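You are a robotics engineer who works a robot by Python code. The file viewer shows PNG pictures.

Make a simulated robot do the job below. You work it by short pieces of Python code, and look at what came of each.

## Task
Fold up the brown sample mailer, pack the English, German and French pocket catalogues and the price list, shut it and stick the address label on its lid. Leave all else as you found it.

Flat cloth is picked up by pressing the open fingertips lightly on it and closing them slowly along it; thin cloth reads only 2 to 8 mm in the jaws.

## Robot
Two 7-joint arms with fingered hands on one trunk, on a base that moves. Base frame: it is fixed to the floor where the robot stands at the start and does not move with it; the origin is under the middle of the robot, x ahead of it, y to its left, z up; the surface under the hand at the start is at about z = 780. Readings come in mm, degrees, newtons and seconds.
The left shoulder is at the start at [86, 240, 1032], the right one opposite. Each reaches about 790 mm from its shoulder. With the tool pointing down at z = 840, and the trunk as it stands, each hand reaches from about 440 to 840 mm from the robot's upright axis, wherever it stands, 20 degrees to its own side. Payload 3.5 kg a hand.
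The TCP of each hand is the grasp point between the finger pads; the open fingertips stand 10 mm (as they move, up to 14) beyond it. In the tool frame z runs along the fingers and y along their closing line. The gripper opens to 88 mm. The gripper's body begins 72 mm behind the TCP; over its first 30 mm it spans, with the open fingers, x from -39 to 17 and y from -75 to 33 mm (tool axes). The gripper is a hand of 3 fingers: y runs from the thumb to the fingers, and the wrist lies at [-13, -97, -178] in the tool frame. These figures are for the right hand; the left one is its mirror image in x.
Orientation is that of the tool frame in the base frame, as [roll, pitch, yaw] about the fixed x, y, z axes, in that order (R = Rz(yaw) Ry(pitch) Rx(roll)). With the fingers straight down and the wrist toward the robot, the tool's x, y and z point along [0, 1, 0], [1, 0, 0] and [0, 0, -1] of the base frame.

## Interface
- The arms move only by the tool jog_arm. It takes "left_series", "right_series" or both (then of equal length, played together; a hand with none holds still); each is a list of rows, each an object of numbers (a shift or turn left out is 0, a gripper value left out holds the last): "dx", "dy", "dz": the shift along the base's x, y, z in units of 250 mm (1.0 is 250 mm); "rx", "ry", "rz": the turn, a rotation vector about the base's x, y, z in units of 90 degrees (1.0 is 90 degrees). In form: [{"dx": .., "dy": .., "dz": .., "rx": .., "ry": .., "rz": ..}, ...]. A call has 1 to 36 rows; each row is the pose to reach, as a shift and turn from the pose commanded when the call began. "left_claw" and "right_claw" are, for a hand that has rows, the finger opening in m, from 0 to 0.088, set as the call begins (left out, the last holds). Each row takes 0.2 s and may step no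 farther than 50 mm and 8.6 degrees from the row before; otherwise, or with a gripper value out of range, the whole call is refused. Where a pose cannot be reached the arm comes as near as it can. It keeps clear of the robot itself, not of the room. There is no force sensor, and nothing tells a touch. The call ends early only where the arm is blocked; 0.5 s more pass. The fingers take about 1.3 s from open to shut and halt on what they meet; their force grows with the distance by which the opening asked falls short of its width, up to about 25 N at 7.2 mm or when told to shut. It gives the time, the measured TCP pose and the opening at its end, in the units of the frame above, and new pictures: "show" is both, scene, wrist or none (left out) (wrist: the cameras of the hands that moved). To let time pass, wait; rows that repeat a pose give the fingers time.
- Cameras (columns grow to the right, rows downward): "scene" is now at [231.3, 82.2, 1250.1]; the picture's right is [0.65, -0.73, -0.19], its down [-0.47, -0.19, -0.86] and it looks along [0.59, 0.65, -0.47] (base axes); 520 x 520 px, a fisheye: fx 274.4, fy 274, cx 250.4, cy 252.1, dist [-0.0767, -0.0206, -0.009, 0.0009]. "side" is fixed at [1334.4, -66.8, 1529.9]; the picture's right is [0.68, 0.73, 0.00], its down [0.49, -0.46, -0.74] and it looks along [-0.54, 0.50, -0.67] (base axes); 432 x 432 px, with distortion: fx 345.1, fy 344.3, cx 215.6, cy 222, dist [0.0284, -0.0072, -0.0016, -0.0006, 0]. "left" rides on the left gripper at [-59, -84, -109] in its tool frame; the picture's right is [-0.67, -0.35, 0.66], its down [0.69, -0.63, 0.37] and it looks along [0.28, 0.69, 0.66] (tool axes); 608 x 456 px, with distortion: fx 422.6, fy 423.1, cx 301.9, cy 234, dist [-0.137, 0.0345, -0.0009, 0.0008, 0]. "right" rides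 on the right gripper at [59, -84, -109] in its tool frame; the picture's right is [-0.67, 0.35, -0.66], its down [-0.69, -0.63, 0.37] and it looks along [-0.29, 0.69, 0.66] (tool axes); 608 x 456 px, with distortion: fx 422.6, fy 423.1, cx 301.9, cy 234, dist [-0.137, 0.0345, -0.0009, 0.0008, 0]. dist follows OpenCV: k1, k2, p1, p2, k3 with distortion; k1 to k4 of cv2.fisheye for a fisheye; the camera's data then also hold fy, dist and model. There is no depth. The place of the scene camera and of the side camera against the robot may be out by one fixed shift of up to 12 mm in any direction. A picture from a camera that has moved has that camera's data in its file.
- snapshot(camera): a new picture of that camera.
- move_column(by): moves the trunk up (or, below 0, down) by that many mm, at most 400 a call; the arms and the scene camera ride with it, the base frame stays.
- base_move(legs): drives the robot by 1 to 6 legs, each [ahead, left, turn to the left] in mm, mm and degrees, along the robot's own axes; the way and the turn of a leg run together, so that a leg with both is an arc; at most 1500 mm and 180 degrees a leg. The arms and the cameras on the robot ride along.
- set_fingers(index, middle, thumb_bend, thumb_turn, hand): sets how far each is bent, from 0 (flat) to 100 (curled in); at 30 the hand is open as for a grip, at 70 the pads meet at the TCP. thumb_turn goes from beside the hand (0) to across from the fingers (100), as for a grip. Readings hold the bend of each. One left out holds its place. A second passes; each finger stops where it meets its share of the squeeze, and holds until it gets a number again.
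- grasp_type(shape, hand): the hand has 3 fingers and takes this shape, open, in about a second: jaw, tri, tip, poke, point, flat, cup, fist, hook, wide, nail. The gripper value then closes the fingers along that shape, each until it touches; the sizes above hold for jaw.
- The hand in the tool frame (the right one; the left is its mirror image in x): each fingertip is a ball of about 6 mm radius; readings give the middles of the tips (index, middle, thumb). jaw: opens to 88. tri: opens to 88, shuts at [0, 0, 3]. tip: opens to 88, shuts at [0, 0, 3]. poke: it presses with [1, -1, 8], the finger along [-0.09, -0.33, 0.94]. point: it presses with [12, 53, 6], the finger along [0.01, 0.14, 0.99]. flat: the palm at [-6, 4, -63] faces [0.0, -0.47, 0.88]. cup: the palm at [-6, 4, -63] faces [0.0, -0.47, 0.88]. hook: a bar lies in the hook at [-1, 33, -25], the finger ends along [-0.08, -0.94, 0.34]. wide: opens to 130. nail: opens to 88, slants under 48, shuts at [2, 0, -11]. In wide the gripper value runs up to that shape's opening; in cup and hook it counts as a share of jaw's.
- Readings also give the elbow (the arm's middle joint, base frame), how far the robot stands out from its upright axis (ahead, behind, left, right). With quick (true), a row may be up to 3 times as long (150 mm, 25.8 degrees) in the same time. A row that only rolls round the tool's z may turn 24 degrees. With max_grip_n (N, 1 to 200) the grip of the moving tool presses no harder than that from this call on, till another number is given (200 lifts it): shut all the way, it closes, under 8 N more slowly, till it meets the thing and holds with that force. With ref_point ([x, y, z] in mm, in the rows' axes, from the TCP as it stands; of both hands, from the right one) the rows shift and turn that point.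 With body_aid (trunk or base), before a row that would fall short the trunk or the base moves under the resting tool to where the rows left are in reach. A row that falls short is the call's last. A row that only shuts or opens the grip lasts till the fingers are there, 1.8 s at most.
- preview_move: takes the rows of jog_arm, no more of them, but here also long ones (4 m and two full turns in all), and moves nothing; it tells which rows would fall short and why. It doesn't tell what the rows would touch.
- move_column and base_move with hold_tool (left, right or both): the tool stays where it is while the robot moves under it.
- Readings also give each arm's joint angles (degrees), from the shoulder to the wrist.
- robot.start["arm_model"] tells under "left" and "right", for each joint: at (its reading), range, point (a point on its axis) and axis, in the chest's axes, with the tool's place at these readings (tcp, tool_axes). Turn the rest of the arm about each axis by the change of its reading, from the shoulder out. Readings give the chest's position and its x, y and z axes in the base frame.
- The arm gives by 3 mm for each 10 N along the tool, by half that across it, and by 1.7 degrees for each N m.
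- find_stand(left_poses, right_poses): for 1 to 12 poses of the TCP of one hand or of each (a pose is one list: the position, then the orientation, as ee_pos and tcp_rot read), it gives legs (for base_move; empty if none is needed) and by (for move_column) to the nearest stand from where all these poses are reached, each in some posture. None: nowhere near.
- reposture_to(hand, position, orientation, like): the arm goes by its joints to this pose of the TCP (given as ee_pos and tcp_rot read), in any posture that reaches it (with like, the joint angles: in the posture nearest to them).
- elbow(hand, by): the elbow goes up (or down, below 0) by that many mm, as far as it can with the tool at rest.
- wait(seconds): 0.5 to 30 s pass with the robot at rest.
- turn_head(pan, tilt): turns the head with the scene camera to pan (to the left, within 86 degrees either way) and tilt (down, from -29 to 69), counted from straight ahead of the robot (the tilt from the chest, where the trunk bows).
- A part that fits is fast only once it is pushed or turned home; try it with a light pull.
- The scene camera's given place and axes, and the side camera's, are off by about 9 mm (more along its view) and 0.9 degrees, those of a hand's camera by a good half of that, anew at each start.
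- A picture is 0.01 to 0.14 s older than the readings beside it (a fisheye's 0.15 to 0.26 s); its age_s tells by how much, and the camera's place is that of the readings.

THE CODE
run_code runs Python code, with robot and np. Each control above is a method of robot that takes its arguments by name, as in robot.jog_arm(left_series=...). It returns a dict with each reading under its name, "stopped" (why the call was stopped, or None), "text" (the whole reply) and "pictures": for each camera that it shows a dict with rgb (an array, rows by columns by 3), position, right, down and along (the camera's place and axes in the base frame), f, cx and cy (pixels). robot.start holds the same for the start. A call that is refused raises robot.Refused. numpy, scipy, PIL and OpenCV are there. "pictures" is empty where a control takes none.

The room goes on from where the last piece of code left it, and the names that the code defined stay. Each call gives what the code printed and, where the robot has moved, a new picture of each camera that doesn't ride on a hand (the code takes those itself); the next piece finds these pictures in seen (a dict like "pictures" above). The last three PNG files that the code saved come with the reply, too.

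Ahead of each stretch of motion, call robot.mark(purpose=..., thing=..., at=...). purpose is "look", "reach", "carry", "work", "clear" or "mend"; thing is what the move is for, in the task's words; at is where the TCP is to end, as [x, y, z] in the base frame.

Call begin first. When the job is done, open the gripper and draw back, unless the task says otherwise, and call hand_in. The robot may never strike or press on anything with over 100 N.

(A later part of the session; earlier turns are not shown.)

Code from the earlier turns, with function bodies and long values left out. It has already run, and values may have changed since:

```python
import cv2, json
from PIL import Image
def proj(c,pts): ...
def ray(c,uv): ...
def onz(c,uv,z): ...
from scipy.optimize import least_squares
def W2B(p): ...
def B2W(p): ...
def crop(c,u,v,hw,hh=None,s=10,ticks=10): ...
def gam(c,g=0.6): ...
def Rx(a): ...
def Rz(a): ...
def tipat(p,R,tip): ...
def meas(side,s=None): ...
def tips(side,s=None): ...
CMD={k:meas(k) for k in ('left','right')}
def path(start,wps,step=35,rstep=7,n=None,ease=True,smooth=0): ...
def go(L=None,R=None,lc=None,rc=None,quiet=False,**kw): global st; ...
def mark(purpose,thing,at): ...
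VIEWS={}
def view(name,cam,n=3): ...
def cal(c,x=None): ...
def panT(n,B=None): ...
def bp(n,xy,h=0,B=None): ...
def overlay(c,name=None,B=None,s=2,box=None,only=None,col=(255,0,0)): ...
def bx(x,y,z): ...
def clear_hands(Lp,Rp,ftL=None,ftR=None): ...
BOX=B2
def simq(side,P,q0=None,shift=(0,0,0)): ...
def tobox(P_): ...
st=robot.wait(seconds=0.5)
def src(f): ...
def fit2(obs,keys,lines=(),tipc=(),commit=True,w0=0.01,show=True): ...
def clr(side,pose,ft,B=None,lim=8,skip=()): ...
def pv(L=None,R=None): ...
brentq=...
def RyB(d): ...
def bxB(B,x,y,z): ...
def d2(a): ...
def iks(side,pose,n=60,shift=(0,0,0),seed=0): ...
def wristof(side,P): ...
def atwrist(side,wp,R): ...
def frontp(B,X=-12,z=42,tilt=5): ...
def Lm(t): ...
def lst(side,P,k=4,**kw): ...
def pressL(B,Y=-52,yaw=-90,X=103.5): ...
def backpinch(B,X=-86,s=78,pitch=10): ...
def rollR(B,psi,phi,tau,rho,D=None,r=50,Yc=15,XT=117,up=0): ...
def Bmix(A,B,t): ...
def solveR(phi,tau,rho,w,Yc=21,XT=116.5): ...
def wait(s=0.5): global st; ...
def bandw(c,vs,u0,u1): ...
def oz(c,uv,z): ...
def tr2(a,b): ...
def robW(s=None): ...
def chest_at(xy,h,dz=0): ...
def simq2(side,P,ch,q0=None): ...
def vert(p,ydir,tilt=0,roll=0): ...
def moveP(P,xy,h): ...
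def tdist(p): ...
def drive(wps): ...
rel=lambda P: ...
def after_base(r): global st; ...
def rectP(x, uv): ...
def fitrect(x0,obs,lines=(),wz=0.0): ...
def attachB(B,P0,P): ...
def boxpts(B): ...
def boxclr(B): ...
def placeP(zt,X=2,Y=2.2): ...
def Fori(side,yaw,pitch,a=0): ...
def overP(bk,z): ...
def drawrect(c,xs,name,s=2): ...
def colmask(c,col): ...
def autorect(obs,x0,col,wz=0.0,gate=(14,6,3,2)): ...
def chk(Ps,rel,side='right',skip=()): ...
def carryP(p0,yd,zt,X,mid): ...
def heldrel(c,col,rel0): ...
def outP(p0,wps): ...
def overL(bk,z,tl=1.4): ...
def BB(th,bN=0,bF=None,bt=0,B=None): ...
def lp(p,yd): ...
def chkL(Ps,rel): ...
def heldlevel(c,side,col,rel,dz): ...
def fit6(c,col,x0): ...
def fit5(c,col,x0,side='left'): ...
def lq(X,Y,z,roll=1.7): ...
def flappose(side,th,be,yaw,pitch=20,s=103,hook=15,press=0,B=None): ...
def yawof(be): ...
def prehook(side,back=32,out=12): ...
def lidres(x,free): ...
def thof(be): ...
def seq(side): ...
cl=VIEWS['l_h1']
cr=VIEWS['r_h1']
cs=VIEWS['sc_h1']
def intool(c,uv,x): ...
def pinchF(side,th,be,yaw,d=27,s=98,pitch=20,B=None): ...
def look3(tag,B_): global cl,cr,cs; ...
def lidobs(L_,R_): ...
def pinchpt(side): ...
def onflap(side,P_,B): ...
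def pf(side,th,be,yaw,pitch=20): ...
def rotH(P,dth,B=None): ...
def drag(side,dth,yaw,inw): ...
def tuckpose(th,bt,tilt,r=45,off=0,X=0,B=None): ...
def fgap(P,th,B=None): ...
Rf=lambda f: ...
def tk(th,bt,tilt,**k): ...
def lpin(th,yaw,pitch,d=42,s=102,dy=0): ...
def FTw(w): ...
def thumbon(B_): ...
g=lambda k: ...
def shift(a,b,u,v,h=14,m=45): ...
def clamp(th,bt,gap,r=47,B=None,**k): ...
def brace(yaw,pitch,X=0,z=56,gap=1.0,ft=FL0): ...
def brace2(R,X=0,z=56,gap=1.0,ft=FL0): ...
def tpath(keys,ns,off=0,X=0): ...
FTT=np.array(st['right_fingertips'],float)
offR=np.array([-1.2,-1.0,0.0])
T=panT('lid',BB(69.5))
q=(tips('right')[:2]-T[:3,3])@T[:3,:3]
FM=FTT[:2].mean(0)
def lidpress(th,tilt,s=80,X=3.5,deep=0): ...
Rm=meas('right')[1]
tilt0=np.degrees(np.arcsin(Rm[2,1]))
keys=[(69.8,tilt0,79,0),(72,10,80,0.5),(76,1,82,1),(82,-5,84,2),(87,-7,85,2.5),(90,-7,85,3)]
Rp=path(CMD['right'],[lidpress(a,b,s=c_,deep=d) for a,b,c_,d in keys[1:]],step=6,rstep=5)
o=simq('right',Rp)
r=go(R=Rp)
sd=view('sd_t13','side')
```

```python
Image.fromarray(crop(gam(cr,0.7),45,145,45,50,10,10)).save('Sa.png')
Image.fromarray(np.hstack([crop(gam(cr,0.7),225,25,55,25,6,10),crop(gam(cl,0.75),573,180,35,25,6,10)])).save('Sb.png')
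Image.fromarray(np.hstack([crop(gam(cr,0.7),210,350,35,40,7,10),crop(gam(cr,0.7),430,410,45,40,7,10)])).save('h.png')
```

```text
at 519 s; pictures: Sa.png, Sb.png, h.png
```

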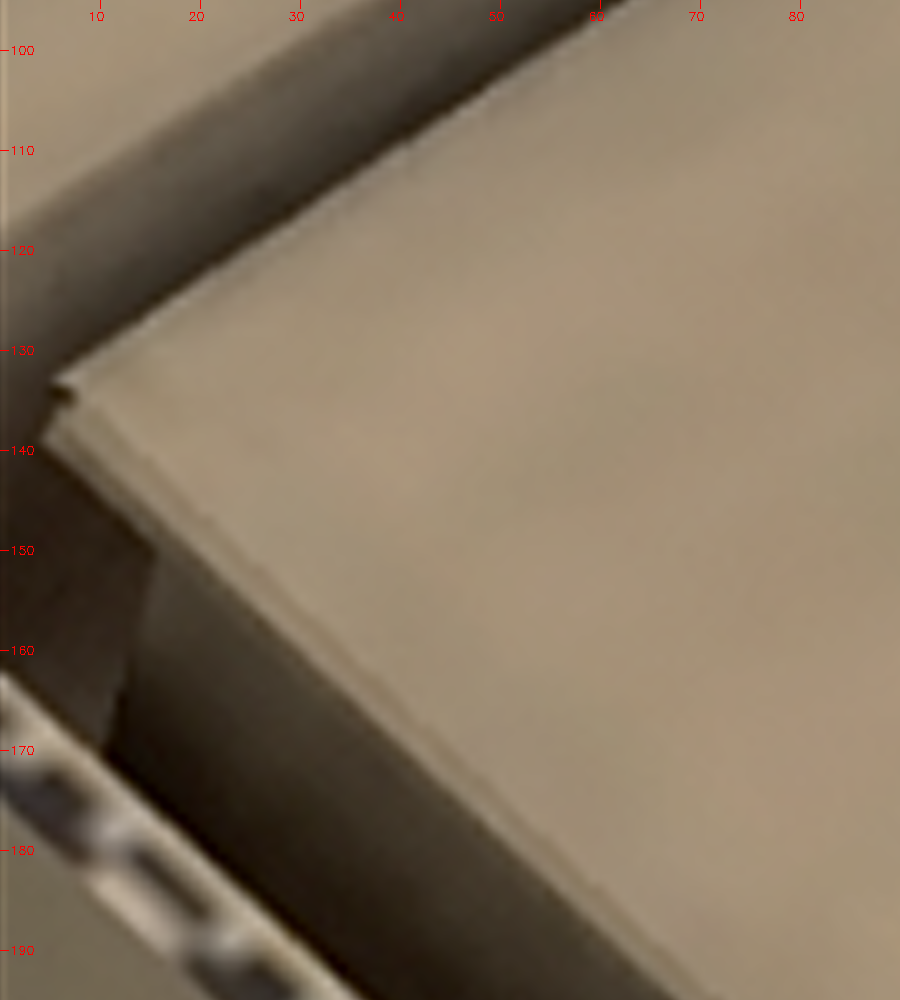

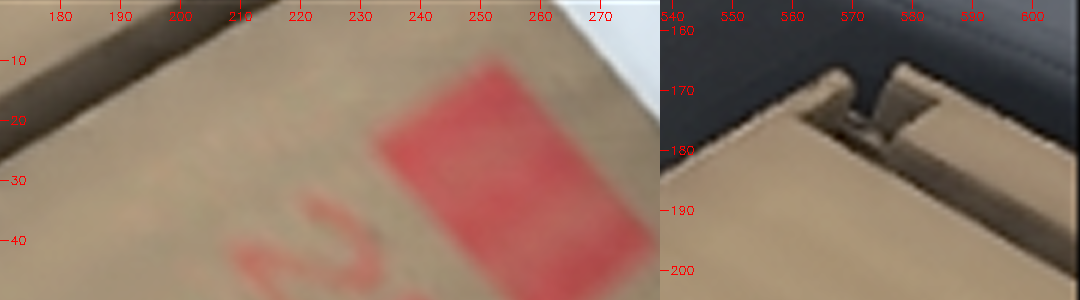

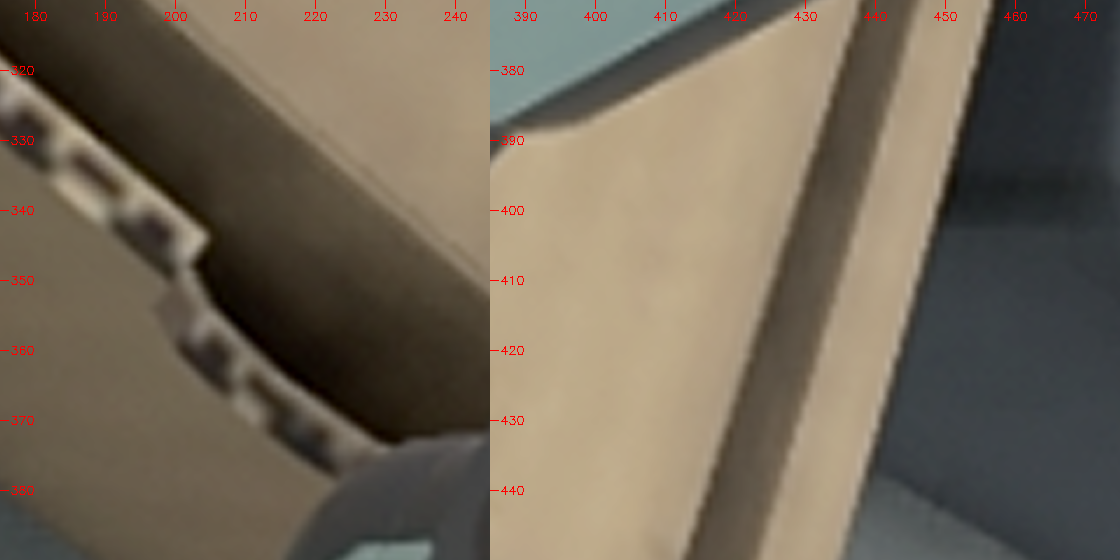

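```python
BOX.update(lid=95,tuck=83)
obs=[(cr,('lid',(-99.5,280.8),-2),(7,133.5)),(cr,('front',(-11,-140.5),0),(205,343.5)),
(cl,('back',(108.2,141.3),-2),(567.5,166)),(cl,('outF',(180.2,72.5),-2),(578,165.5))]
lines=[(cr,('lid',(-99.5,141.3),(-99.5,280),-2),(170,27.5)),(cr,('lid',(99.5,141.3),(99.5,280),-2),(412.5,450)),(cr,('lid',(99.5,141.3),(99.5,280),-2),(437,370)),(cl,('lid',(99.5,141.3),(99.5,280),-2),(607,201.5)),
(cr,('front',(-108,-140.5),(108,-140.5),0),(0,162)),(cr,('front',(-108,-71.3),(108,-71.3),-2),(0,241)),(cr,('front',(-108,-71.3),(108,-71.3),-2),(265,455)),
(cr,('back',(-108,141.3),(108,141.3),-2),(262,0)),(cr,('back',(-108,141.3),(108,141.3),-2),(392,152)),(cl,('back',(-108,141.3),(108,141.3),-2),(58,455)),
(cr,('spN',(-186.2,-68),(-186.2,68),-2),(0,117)),(cr,('spN',(-186.2,-68),(-186.2,68),-2),(170,18)),(cr,('spF',(186.2,-68),(186.2,68),-2),(423,450)),(cr,('spF',(179.7,-68),(179.7,68),-2),(435,450))]
B=fit2(obs,['x','y','a','back','lid','front'],lines,commit=False)
print('theta',B['back']+B['lid']-90)
for nm,pt in (('lid end',bp('lid',(0,280.8),-1,B)),('hinge',bp('back',(0,141.3),-1,B)),('front top',bp('front',(30,-140.5),0,B)),('spine',bp('spN',(-183,0),-2,B))): print(nm,tobox(pt).round(1))
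```

```text
{'x': 289.8, 'y': -400.8, 'a': -9.8, 'back': 86.0, 'lid': 94.0, 'front': 90.0} resid [[-1.5, 0.6], [-1.9, -1.6], [-1.8, -1.9], [1.2, 0.2]] [1.1, 0.2, -0.2, 3.8, -0.3, -0.6, 2.2, -4.2, -5.0, 2.7, -4.3, 0.0, 3.8, 6.1]
theta 90.06307004616053
lid end [  0.7 -62.8  68.7]
hinge [ 0.7 76.7 68.8]
front top [ 30.7 -69.7  68.2]
spine [-105.7    0.6   70. ]
at 519 s; pictures: none, as the robot has not moved
```

```python
BOX.update(B); BOX['tuck']=84
FTT=np.array([[5.4,38.3,2.7],[-9.2,37.8,3.1],[-0.1,-37.6,2.8]]); FM=FTT[:2].mean(0)
offR=np.array([-0.6,-0.5,0.3])
def fpose(Y,z,tilt,X=3.5):
    P=tipat(bx(X,Y,z),vert([0,0,0],90+BOX['a'],tilt)[1],FM); return (P[0]-offR,P[1])
print(tobox(CMD['right'][0]+offR+CMD['right'][1]@FM))
Rp=[fpose(-8.3,74,0),fpose(-8.6,75,7),fpose(-8.6,75.6,14),fpose(-7.2,76,20)]+[fpose(-7.0,76,20.5)]*3
dL=Rz(BOX['a'])@[0,-1,0]
Lp=[(CMD['left'][0]+dL*k+[0,0,-0.15*k],CMD['left'][1]) for k in (0,0,0,1,4,7,8)]
for P,Q in zip(Rp,Lp):
    Pm=(P[0]+offR,P[1]); print(tobox(Pm[0]+FTT@Pm[1].T).round(1)[[0,2]].tolist(),clr('right',Pm,FTT,BOX,lim=6),clear_hands([Q],[Pm]))
mark('work','brown sample mailer (press it square and shut)',Rp[-1][0])
r=go(L=Lp,R=Rp); print(r['stopped'])
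look3('t14',dict(BOX,back=90,lid=90))
sd=view('sd_t14','side'); Image.fromarray(np.hstack([crop(sd,105,190,50,45,6,20),crop(gam(cs,0.8),260,255,60,54,5,20)])).save('h.png')
print(tobox(tips('right')).round(1))
```

```text
[ 3.3 -7.7 73. ]
[[-3.8, -8.1, 74.2], [1.7, -84.0, 74.1]] ['lid:m_tip:-2'] [37.]
[[-3.8, -8.4, 75.2], [1.7, -83.7, 65.9]] ['lid:m_tip:-1'] [43.]
[[-3.8, -8.4, 75.9], [1.7, -82.0, 57.4]] ['front:t_tip:3', 'lid:m_tip:-0'] [50.]
[[-3.8, -7.0, 76.3], [1.7, -78.3, 50.2]] ['front:t_tip:-0', 'lid:m_tip:-0', 'tuck:t_tip:5'] [55.]
[[-3.8, -6.8, 76.3], [1.7, -77.9, 49.6]] ['front:t_tip:-1', 'lid:m_tip:-0', 'tuck:t_tip:5'] [53.]
[[-3.8, -6.8, 76.3], [1.7, -77.9, 49.6]] ['front:t_tip:-1', 'lid:m_tip:-0', 'tuck:t_tip:5'] [51.]
[[-3.8, -6.8, 76.3], [1.7, -77.9, 49.6]] ['front:t_tip:-1', 'lid:m_tip:-0', 'tuck:t_tip:5'] [50.]
  >> left joints allow a turn about the tool's z of: [50.0, 0.0]
  >> right joints allow a turn about the tool's z of: [50.0, -160.0]
left tcp [ 295.  -315.3  835.6] off [-0.1  1.4  0.4] ang 0.4 w 0.1 q [ 78.  40. -78.  72. 109. -26.  35.] elbow [ -51. -555. 1054.]
    tips [[298.3, -319.9, 837.6], [288.9, -311.6, 826.8], [294.0, -311.8, 834.9]] tool [[-4.9, -3.0, 1.5], [11.0, 1.2, 2.2], [2.1, 2.9, -0.9]] [72.0, 72.0, 76.0, 100.0]
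right tcp [ 284.1 -445.2  847.4] off [-0.4 -1.6 -0.1] ang 0.2 w 63.9 q [  75.   25.  -80.  112.   58. -132.  150.] elbow [ 557. -585. 1006.]
    tips [[285.4, -408.2, 856.3], [299.2, -410.1, 858.0], [278.5, -483.1, 831.9]] tool [[5.0, 37.5, 4.4], [-8.9, 38.5, 3.0], [-0.9, -41.3, 1.3]] [41.0, 41.0, 42.0, 99.0]
None
[[ -3.   -8.   73.9]
 [ 10.9  -7.6  75.6]
 [  2.9 -83.   49.5]]
at 521 s; pictures: scene, side, Sa.png, Sb.png, h.png
```

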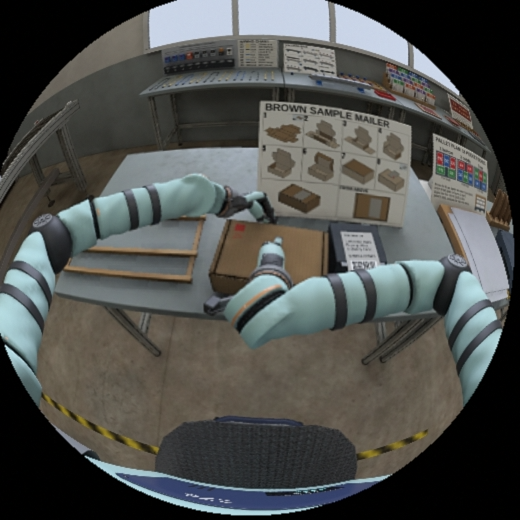

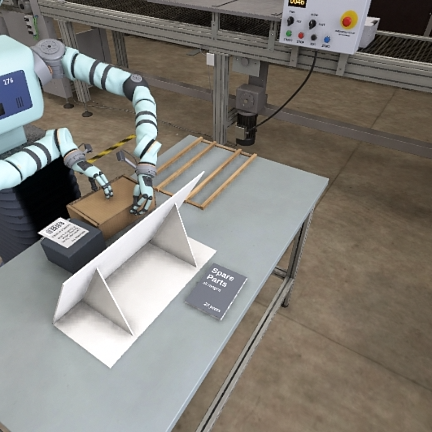

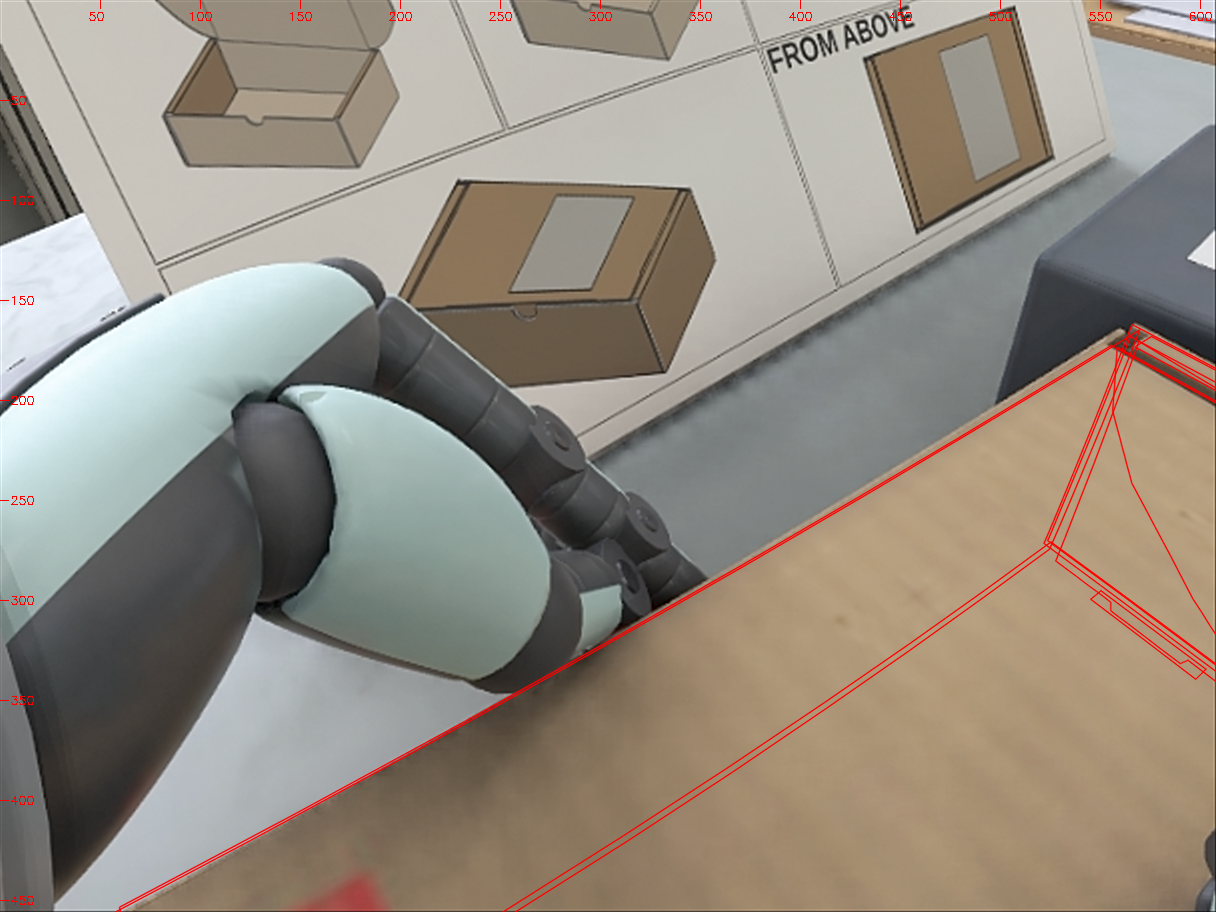

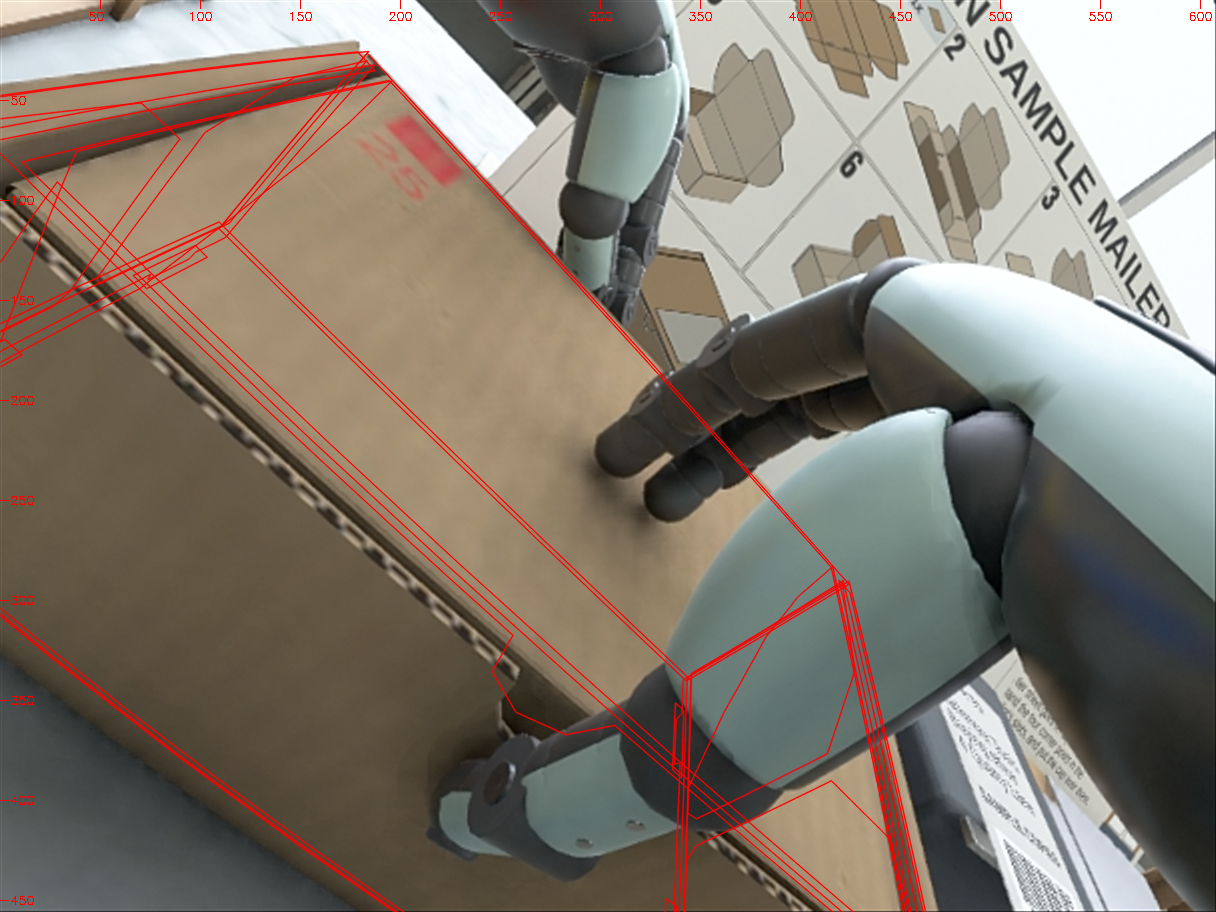

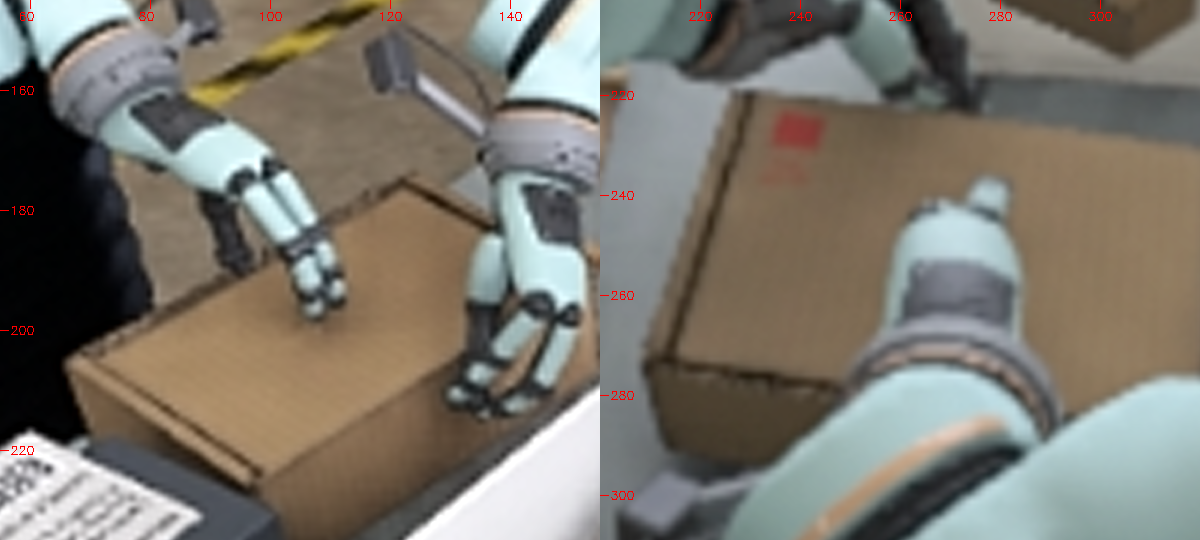

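```python
Image.fromarray(np.hstack([crop(gam(cr,0.7),35,100,35,35,8,10),crop(gam(cr,0.7),175,35,35,35,8,10)])).save('Sa.png')
Image.fromarray(np.hstack([crop(gam(cl,0.75),573,180,35,30,8,10),crop(gam(cr,0.7),265,345,35,30,8,10)])).save('Sb.png')
```

```text
at 521 s; pictures: Sa.png, Sb.png
```

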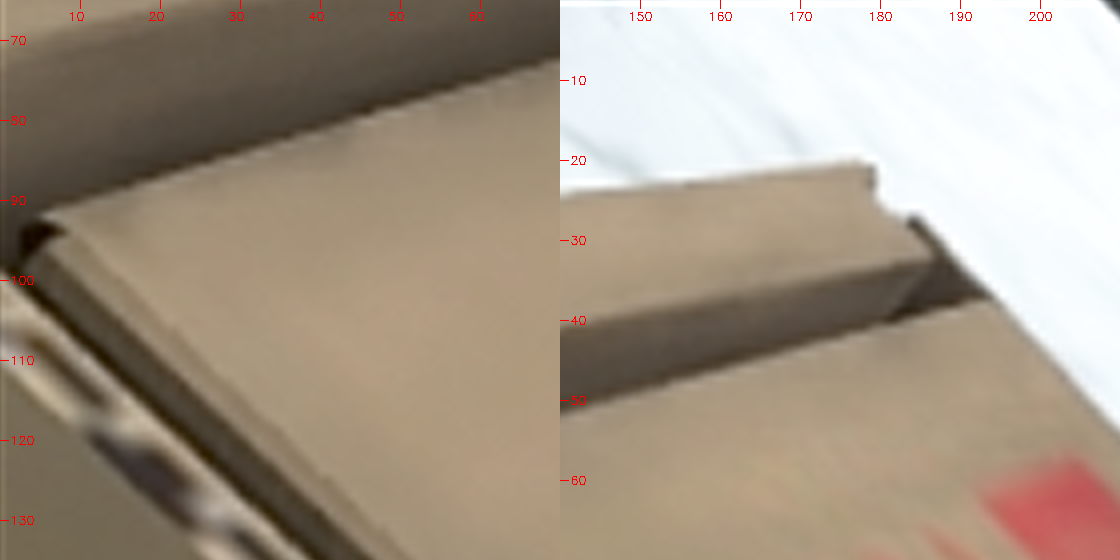

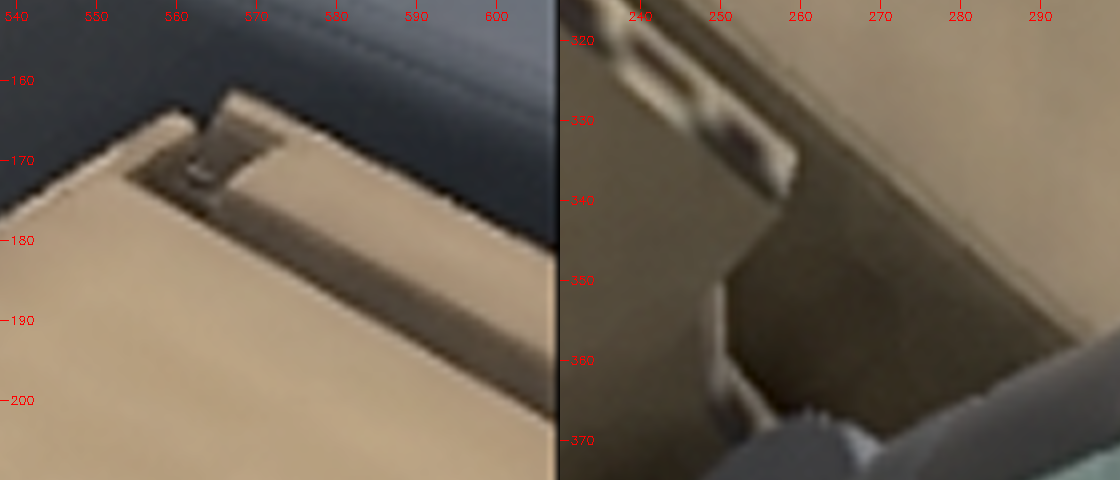

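```python
BOX.update(y=-405,back=88,lid=92)
obs=[(cr,('lid',(-99.5,280.8),-2),(6,92)),(cr,('front',(-11,-140.5),0),(260,334)),(cr,('back',(-108.2,141.3),-2),(184.5,27)),(cr,('outN',(-180.2,72.5),-2),(178,20)),(cr,('spN',(-186.2,68),-2),(186,32)),
(cl,('back',(108.2,141.3),-2),(560,163.5)),(cl,('outF',(180.2,72.5),-2),(567,161)),(cl,('spF',(186.2,68),-2),(566.5,173))]
lines=[(cr,('lid',(-99.5,141.3),(-99.5,280),-2),(140,51)),(cl,('lid',(99.5,141.3),(99.5,280),-2),(607,202.5)),
(cr,('front',(-108,-140.5),(108,-140.5),0),(0,98)),(cr,('front',(-108,-71.3),(108,-71.3),-2),(0,327)),(cr,('front',(-108,-71.3),(108,-71.3),-2),(178,455)),
(cl,('back',(-108,141.3),(108,141.3),-2),(66,455))]
B=fit2(obs,['x','y','a','back','lid','front'],lines,commit=False)
print('theta',B['back']+B['lid']-90)
for nm,pt in (('lid end',bp('lid',(0,280.8),-1,B)),('hinge',bp('back',(0,141.3),-1,B)),('front top',bp('front',(30,-140.5),0,B)),('spine',bp('spN',(-183,0),-2,B))): print(nm,tobox(pt).round(1))
overlay(gam(cr,0.75),'Sb.png',B)
pass
```

```text
{'x': 289.9, 'y': -403.3, 'a': -8.5, 'back': 88.5, 'lid': 92.9, 'front': 88.6} resid [[0.4, 0.8], [-1.6, -1.8], [-3.3, -2.0], [-0.6, 0.7], [-0.6, -0.6], [0.6, -1.7], [0.5, -0.5], [1.5, -2.6]] [0.2, 3.7, -1.2, -0.5, 1.1, 0.4]
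theta 91.38770127034661
lid end [  1.2 -64.7  65.6]
hinge [-1.8 74.8 69. ]
front top [ 31.3 -69.7  68.2]
spine [-106.6   -0.7   70. ]
at 521 s; pictures: Sb.png
```

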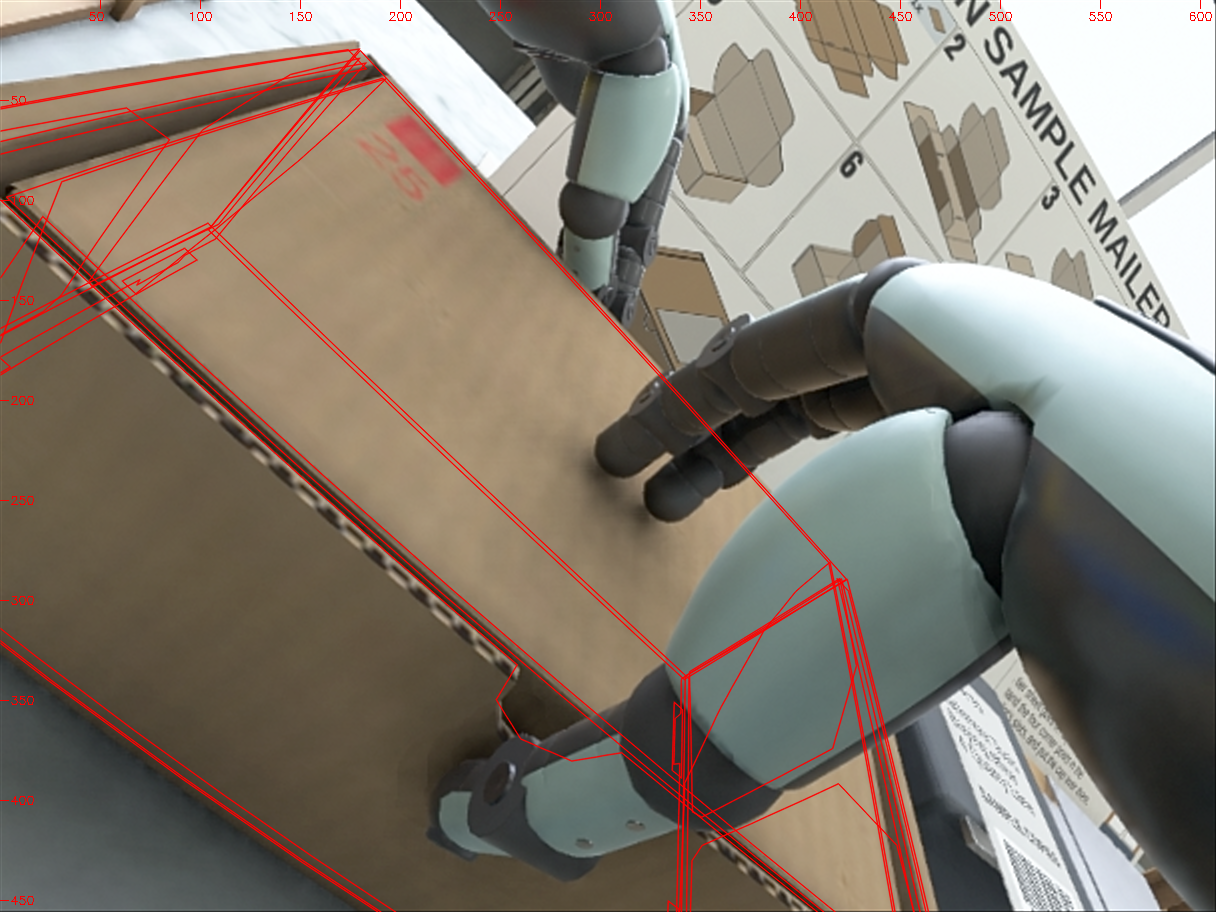

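```python
BOX.update(B); BOX['tuck']=86
c=VIEWS['l_t10']
Image.fromarray(crop(c,490,65,60,65,8,10)).save('Sa.png')
c=VIEWS['r_p6']; Image.fromarray(crop(c,304,228,304,228,2,50)).save('Sb.png')
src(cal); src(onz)
print([k for k in VIEWS if k.startswith('r_')])
```

```text
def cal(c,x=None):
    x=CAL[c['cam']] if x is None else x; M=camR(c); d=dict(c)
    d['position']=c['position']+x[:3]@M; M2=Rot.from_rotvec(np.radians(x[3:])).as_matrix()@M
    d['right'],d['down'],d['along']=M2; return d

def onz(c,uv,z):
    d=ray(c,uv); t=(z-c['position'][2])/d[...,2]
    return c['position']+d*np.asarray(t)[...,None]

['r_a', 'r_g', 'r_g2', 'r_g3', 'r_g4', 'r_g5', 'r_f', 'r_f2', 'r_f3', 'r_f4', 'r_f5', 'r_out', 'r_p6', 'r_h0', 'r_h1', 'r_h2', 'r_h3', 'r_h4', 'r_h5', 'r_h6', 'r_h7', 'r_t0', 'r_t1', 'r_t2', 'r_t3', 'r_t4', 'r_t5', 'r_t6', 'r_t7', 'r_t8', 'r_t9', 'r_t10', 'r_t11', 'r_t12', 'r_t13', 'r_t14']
at 521 s; pictures: Sa.png, Sb.png
```

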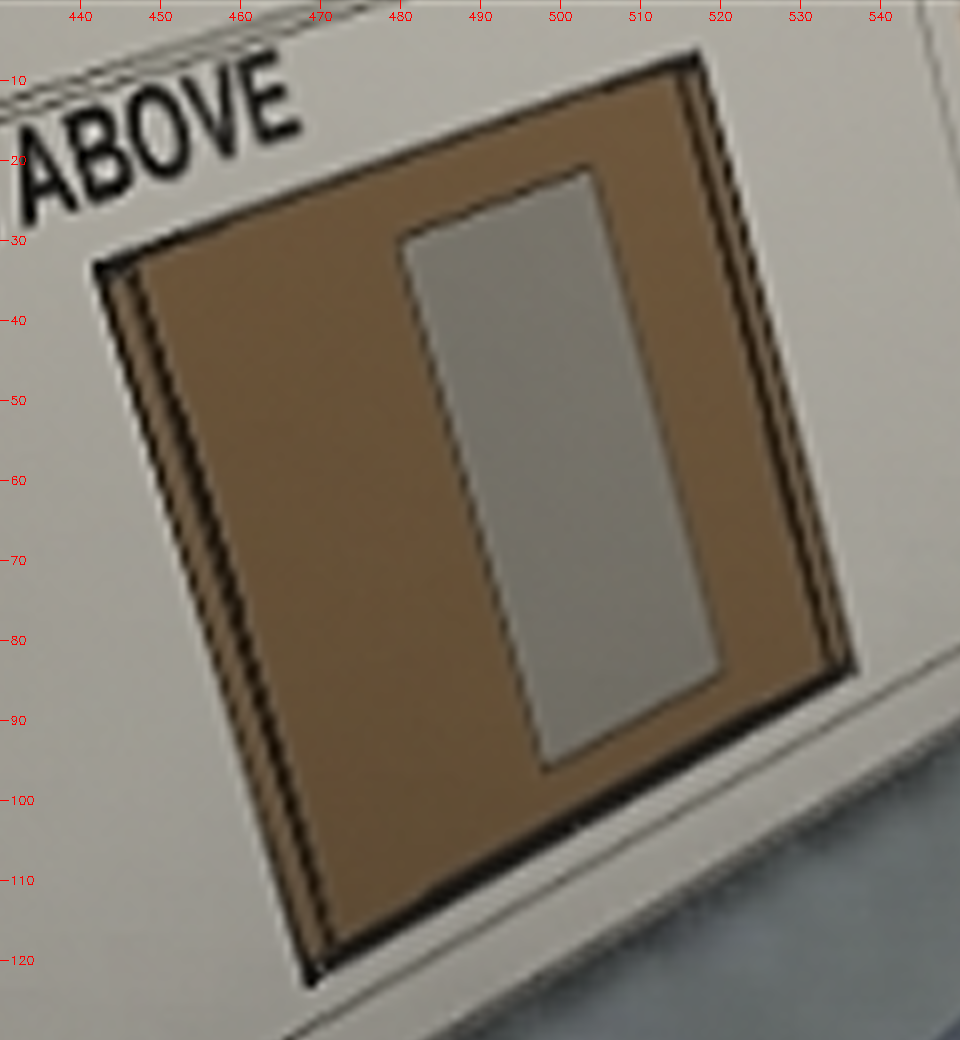

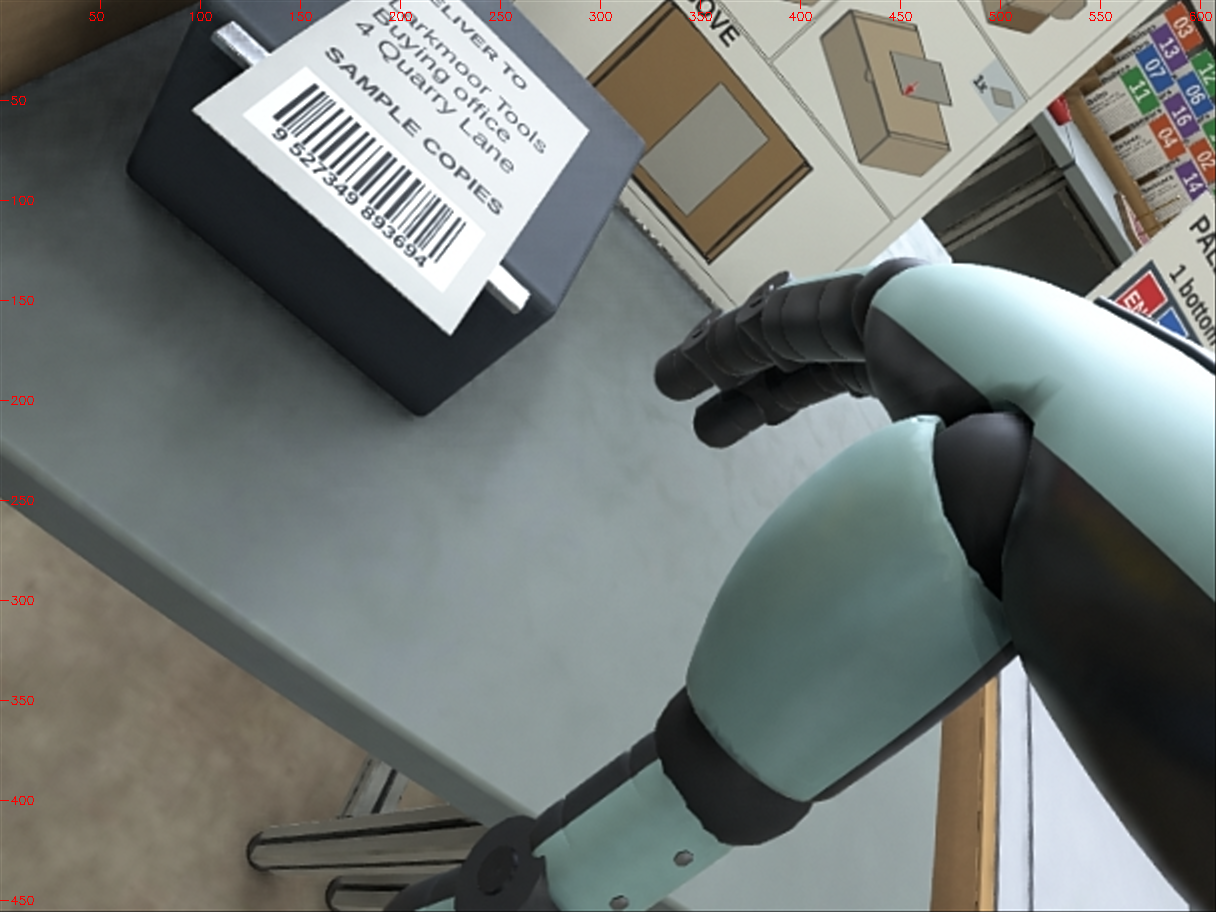

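```python
c=VIEWS['l_t10']
def nrm(c,uv):
    d=ray(c,np.array(uv,float)); M=np.array([c['right'],c['down'],c['along']]); q=d@M.T; return q[...,:2]/q[...,2:]
H,_=cv2.findHomography(nrm(c,[(442,33),(517.5,6.7),(537,83.5),(468.7,123.3)]),np.array([(-111.7,73.3),(111.7,73.3),(111.7,-73.3),(-111.7,-73.3)]))
print(cv2.perspectiveTransform(nrm(c,[(479.7,29.7),(504,21),(520.3,83.5),(497.8,96.3)])[None],H)[0].round(1))
Image.fromarray(np.hstack([crop(VIEWS['r_p6'],125,45,45,45,6,10),crop(VIEWS['r_p6'],250,130,50,45,6,10)])).save('Sa.png')
Image.fromarray(np.hstack([crop(gam(VIEWS['r_t13'],0.8),520,385,70,70,4,20),crop(gam(VIEWS['r_t14'],0.8),520,385,70,70,4,20)])).save('Sb.png')
sd=VIEWS['sd_t14']
Image.fromarray(np.hstack([crop(gam(VIEWS['sc_t13'],0.8),360,250,40,40,7,10),crop(sd,70,240,40,40,7,10)])).save('h.png')
print([k for k in VIEWS if not k.startswith('r_')])
```

```text
[[-18.4  58. ]
 [ 57.1  57.5]
 [ 56.7 -57.2]
 [-19.2 -57.7]]
['R3', 'L3', 'C3', 'S1', 'R4', 'L4', 'C4', 'L5', 'R5', 'L6', 'R6', 'L7', 'L8', 'R8', 'C8', 'R9', 'S9', 'C9', 'R10', 'R11', 'L11', 'S11', 'C11', 'R12', 'L12', 'L13', 'R13', 'R14', 'L14', 'C14', 'R15', 'L15', 'C15', 'R16', 'R17', 'C17', 'L17', 'S17', 'R18', 'L18', 'C18', 'R19', 'L19', 'C19', 'R20', 'L20', 'C20', 'S20', 'L21', 'C21', 'S21', 'L22', 'C22', 'L23', 'L24', 'C24', 'S24', 's0', 'd0', 's1', 'd1', 'l1', 'r1', 'l2', 's2', 'r2', 'r3', 'l3', 'c5a', 'c3a', 'cra', 'cla', 'l0', 'r0', 'd2', 's3', 'd3', 'l4', 's4', 'd4', 'r4', 'l5', 's5', 'd5', 'r5', 'l6', 's6', 'l7', 's7', 'r7', 'l8', 's8', 'r8', 'l9', 'r9', 'l10', 'r10', 's10', 'd10', 'l11', 'r11', 's11', 'd11', 'l12', 'r12', 's12', 'r13', 'd13', 's13', 'l13', 'r14', 's14', 'r15', 'r16', 'r17', 's17', 'r18', 'l18', 'r19', 'l19', 'r20', 's30', 'd30', 'l30', 'r30', 'l31', 'r31', 'r31b', 'l32', 'r32',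 's32', 'd32', 'r32b', 'l33', 'r33', 'l34', 'r34', 's34', 'd34', 's35', 'd35', 'r35', 'l35', 's36', 'r36', 'l36', 's37', 'r37', 'l37', 'l38', 'r39', 'l39', 'r40', 'l40', 'r41', 'l41', 'r42', 'l42', 'r43', 'l43', 's43', 'd43', 's43b', 's44', 'd44', 'r45', 's45', 'd45', 'r46', 'd46', 'r47', 's47', 'd47', 'l47', 'r48', 'r49', 's49', 'l49', 'r50', 'sc_a', 'sd_a', 'sc_g3', 'sc_f', 'l_p', 'l_p2', 'l_p3', 'l_p4', 'l_p4b', 'l_p4c', 'l_p5', 'l_p6', 'sc_p6', 'l_p7', 'l_h0', 'sc_h0', 'sd_h0', 'l_h1', 'sc_h1', 'l_h2', 'sc_h2', 'l_h3', 'sc_h3', 'l_h4', 'sc_h4', 'l_h5', 'sc_h5', 'l_h6', 'sc_h6', 'l_h7', 'sc_h7', 'l_t0', 'sc_t0', 'l_t1', 'sc_t1', 'l_t2', 'sc_t2', 'l_t3', 'sc_t3', 'l_t4', 'sc_t4', 'l_t5', 'sc_t5', 'l_t6', 'sc_t6', 'l_t7', 'sc_t7', 'l_t8', 'sc_t8', 'l_t9', 'sc_t9', 'l_t10', 'sc_t10', 'sd_t10', 'l_t11', 'sc_t11', 'sd_t11', 'l_t12', 'sc_t12', 'sd_t12', 'l_t13', 'sc_t13', 'sd_t13', 'l_t14', 'sc_t14', 'sd_t14']
at 521 s; pictures: Sa.png, Sb.png, h.png
```

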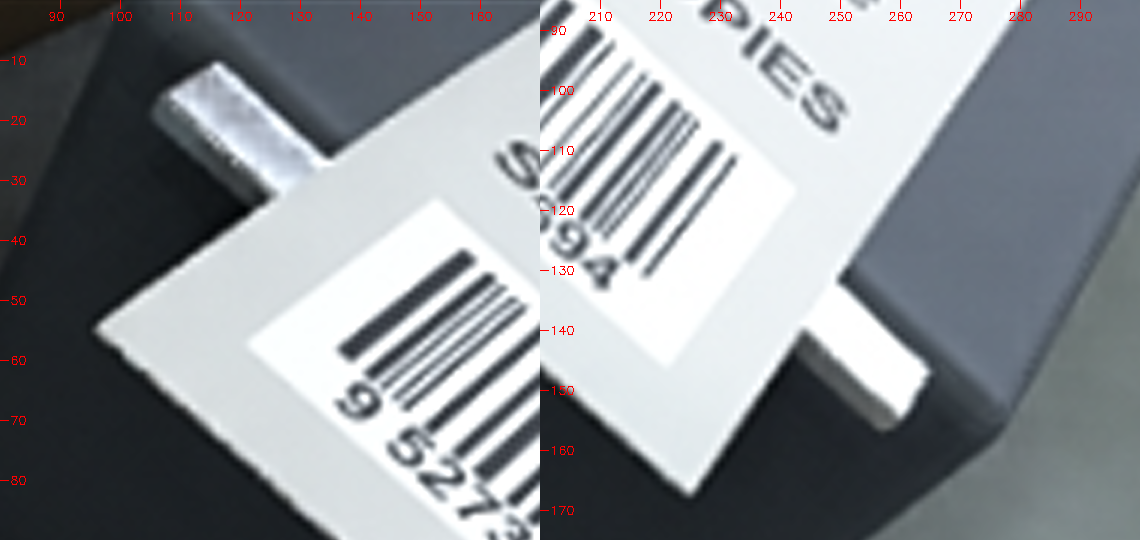

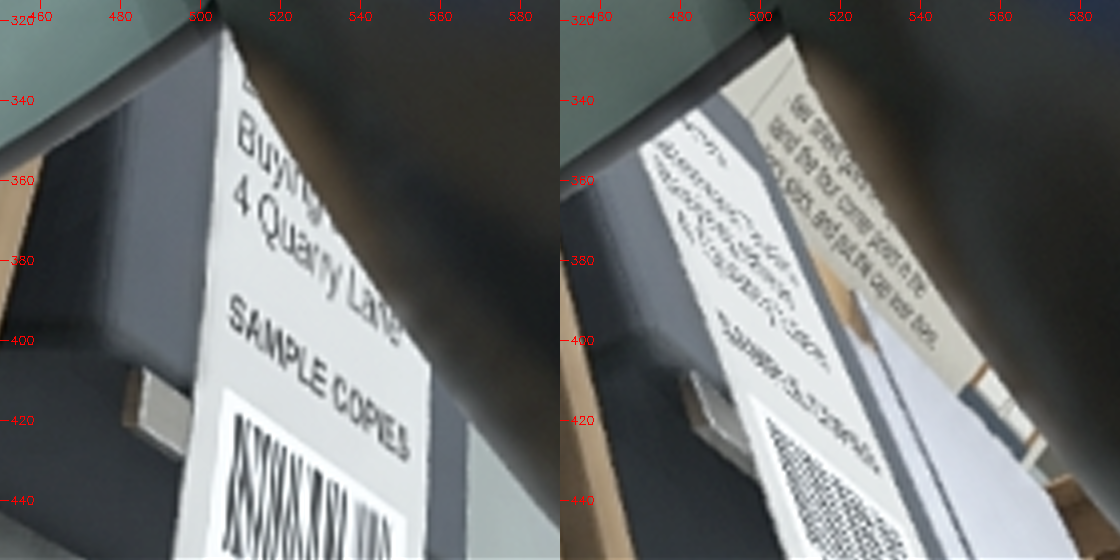

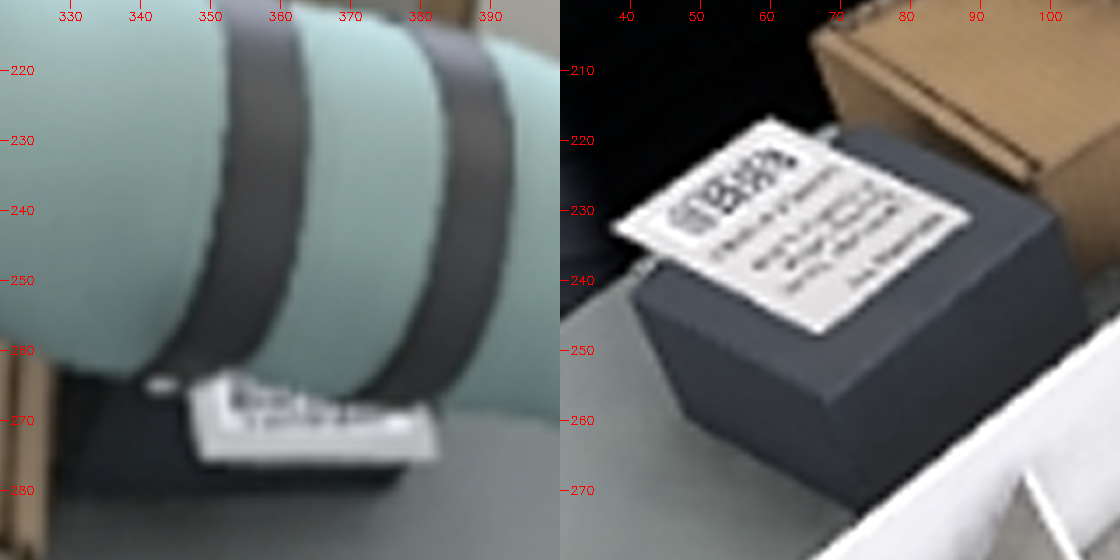

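```python
def tri(obs):
    A=np.zeros((3,3)); b=np.zeros(3)
    for c,uv in obs:
        cc=cal(c); d=ray(cc,np.array(uv,float)); d=d/np.linalg.norm(d); M=np.eye(3)-np.outer(d,d); A+=M; b+=M@cc['position']
    p=np.linalg.solve(A,b); return B2W(p).round(1),[(proj(cal(c),p)-uv).round(1).tolist() for c,uv in obs]
p6,t13,t14=VIEWS['r_p6'],VIEWS['r_t13'],VIEWS['r_t14']
print('patch',tri([(p6,(152.5,33)),(t13,(506,412.5)),(t14,(496,413))]))
print('bar back',tri([(p6,(116,10)),(t13,(485,407)),(t14,(482.5,407))]))
print('bar front',tri([(p6,(108,16)),(t13,(484,420.5)),(t14,(485.5,418))]))
def labpts(x,pts): 
    R=Rz(x[3])@Rx(x[4]); return np.array(x[:3])+np.c_[np.array(pts,float),np.zeros(len(pts))]@R.T
def f(x):
    w,l=x[5]/2,x[6]/2
    o=list((proj(cal(p6),W2B(labpts(x,[(-w,-l),(w,-l),(w,l)])))-[(95.7,54.7),(225,167.5),(294.5,65)]).ravel())
    for c,sg,uvs in ((t13,-1,[(505,325),(493.5,455)]),(t13,1,[(557.5,407),(556.5,455)]),(t14,-1,[(470,352),(505,455)]),(t14,1,[(502,361),(541.5,455)])):
        P=proj(cal(c),W2B(labpts(x,[(sg*w,t) for t in np.linspace(-l,l,60)])))
        for uv in uvs:
            i=min(np.linalg.norm(P-uv,axis=1).argmin(),58); t=P[i+1]-P[i]; t/=np.linalg.norm(t); e=np.array(uv)-P[i]; o.append(t[0]*e[1]-t[1]*e[0])
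    return np.r_[o,(x[5]-76)*.5,(x[6]-115)*.5,x[4]*0.5]
s=least_squares(f,[476,-408,856,0,0,76,115]); LAB=s.x; print(LAB.round(1),s.fun.round(1))
print(labpts(LAB,[(-38,-57.5),(38,-57.5),(38,57.5),(-38,57.5)]).round(1))
for uv in ((108,16),(116,10),(261,154),(265,147),(277.5,156),(322,72)): print(uv,B2W(onz(cal(p6),np.array(uv,float),LAB[2]-0.5)).round(1))
print(robot.start['arm_model']['right'])
```

```text
patch (array([ 446.4, -425.6,  857.6]), [[-0.4, 1.5], [-1.7, 0.1], [1.9, -1.8]])
bar back (array([ 426.9, -429.6,  856.4]), [[-0.3, 1.1], [-0.8, 0.4], [0.9, -1.4]])
bar front (array([ 427.2, -436.4,  856.1]), [[-0.4, 1.1], [-1.3, -0.5], [1.8, -0.8]])
[ 476.9 -404.4  857.4   -0.4    0.6   76.3  113.9] [ 0.1  0.   0.5  0.6  0.8  0.1  0.4  2.1  2.1  3.  -1.2 -3.6 -0.8 -1.   0.2 -0.6  0.3]
[[ 438.4 -461.6  856.7]
 [ 514.4 -462.2  856.7]
 [ 515.3 -347.2  858. ]
 [ 439.3 -346.6  858. ]]
(108, 16) [ 427.2 -436.6  856.9]
(116, 10) [ 426.8 -429.4  856.9]
(261, 154) [ 526.4 -436.6  856.9]
(265, 147) [ 526.3 -430.1  856.9]
(277.5, 156) [ 535.  -428.6  856.9]
(322, 72) [ 534.6 -325.1  856.9]
{'at': [139.55, 39.03, -88.04, 110.93, -124.15, 97.93, -106.97], 'range': [[-66.0, 170.0], [-23.0, 147.0], [-147.0, 147.0], [2.0, 144.0], [-164.0, 164.0], [-164.0, 164.0], [-172.0, 172.0]], 'point': [[36.5, -174.8, 0.2], [49.4, -231.9, 33.6], [103.6, -245.2, 104.7], [236.2, -248.2, 271.0], [253.3, -153.8, 268.4], [250.6, 33.7, 217.4], [294.9, 33.9, 184.8]], 'axis': [[-0.0005, -0.9558, 0.2939], [0.763, -0.1903, -0.6177], [0.5998, -0.1477, 0.7864], [-0.7708, 0.1569, 0.6174], [-0.0139, 0.9648, -0.2626], [-0.0887, 0.2551, -0.9628], [0.8052, 0.0023, -0.5931]], 'slides': [False, False, False, False, False, False, False], 'tcp': [394.3, 46.9, 74.7], 'tool_axes': [[-0.0009, 1.0, 0.0026], [0.9582, 0.0001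, 0.2861], [0.2861, 0.0028, -0.9582]]}
at 521 s; pictures: none, as the robot has not moved
```

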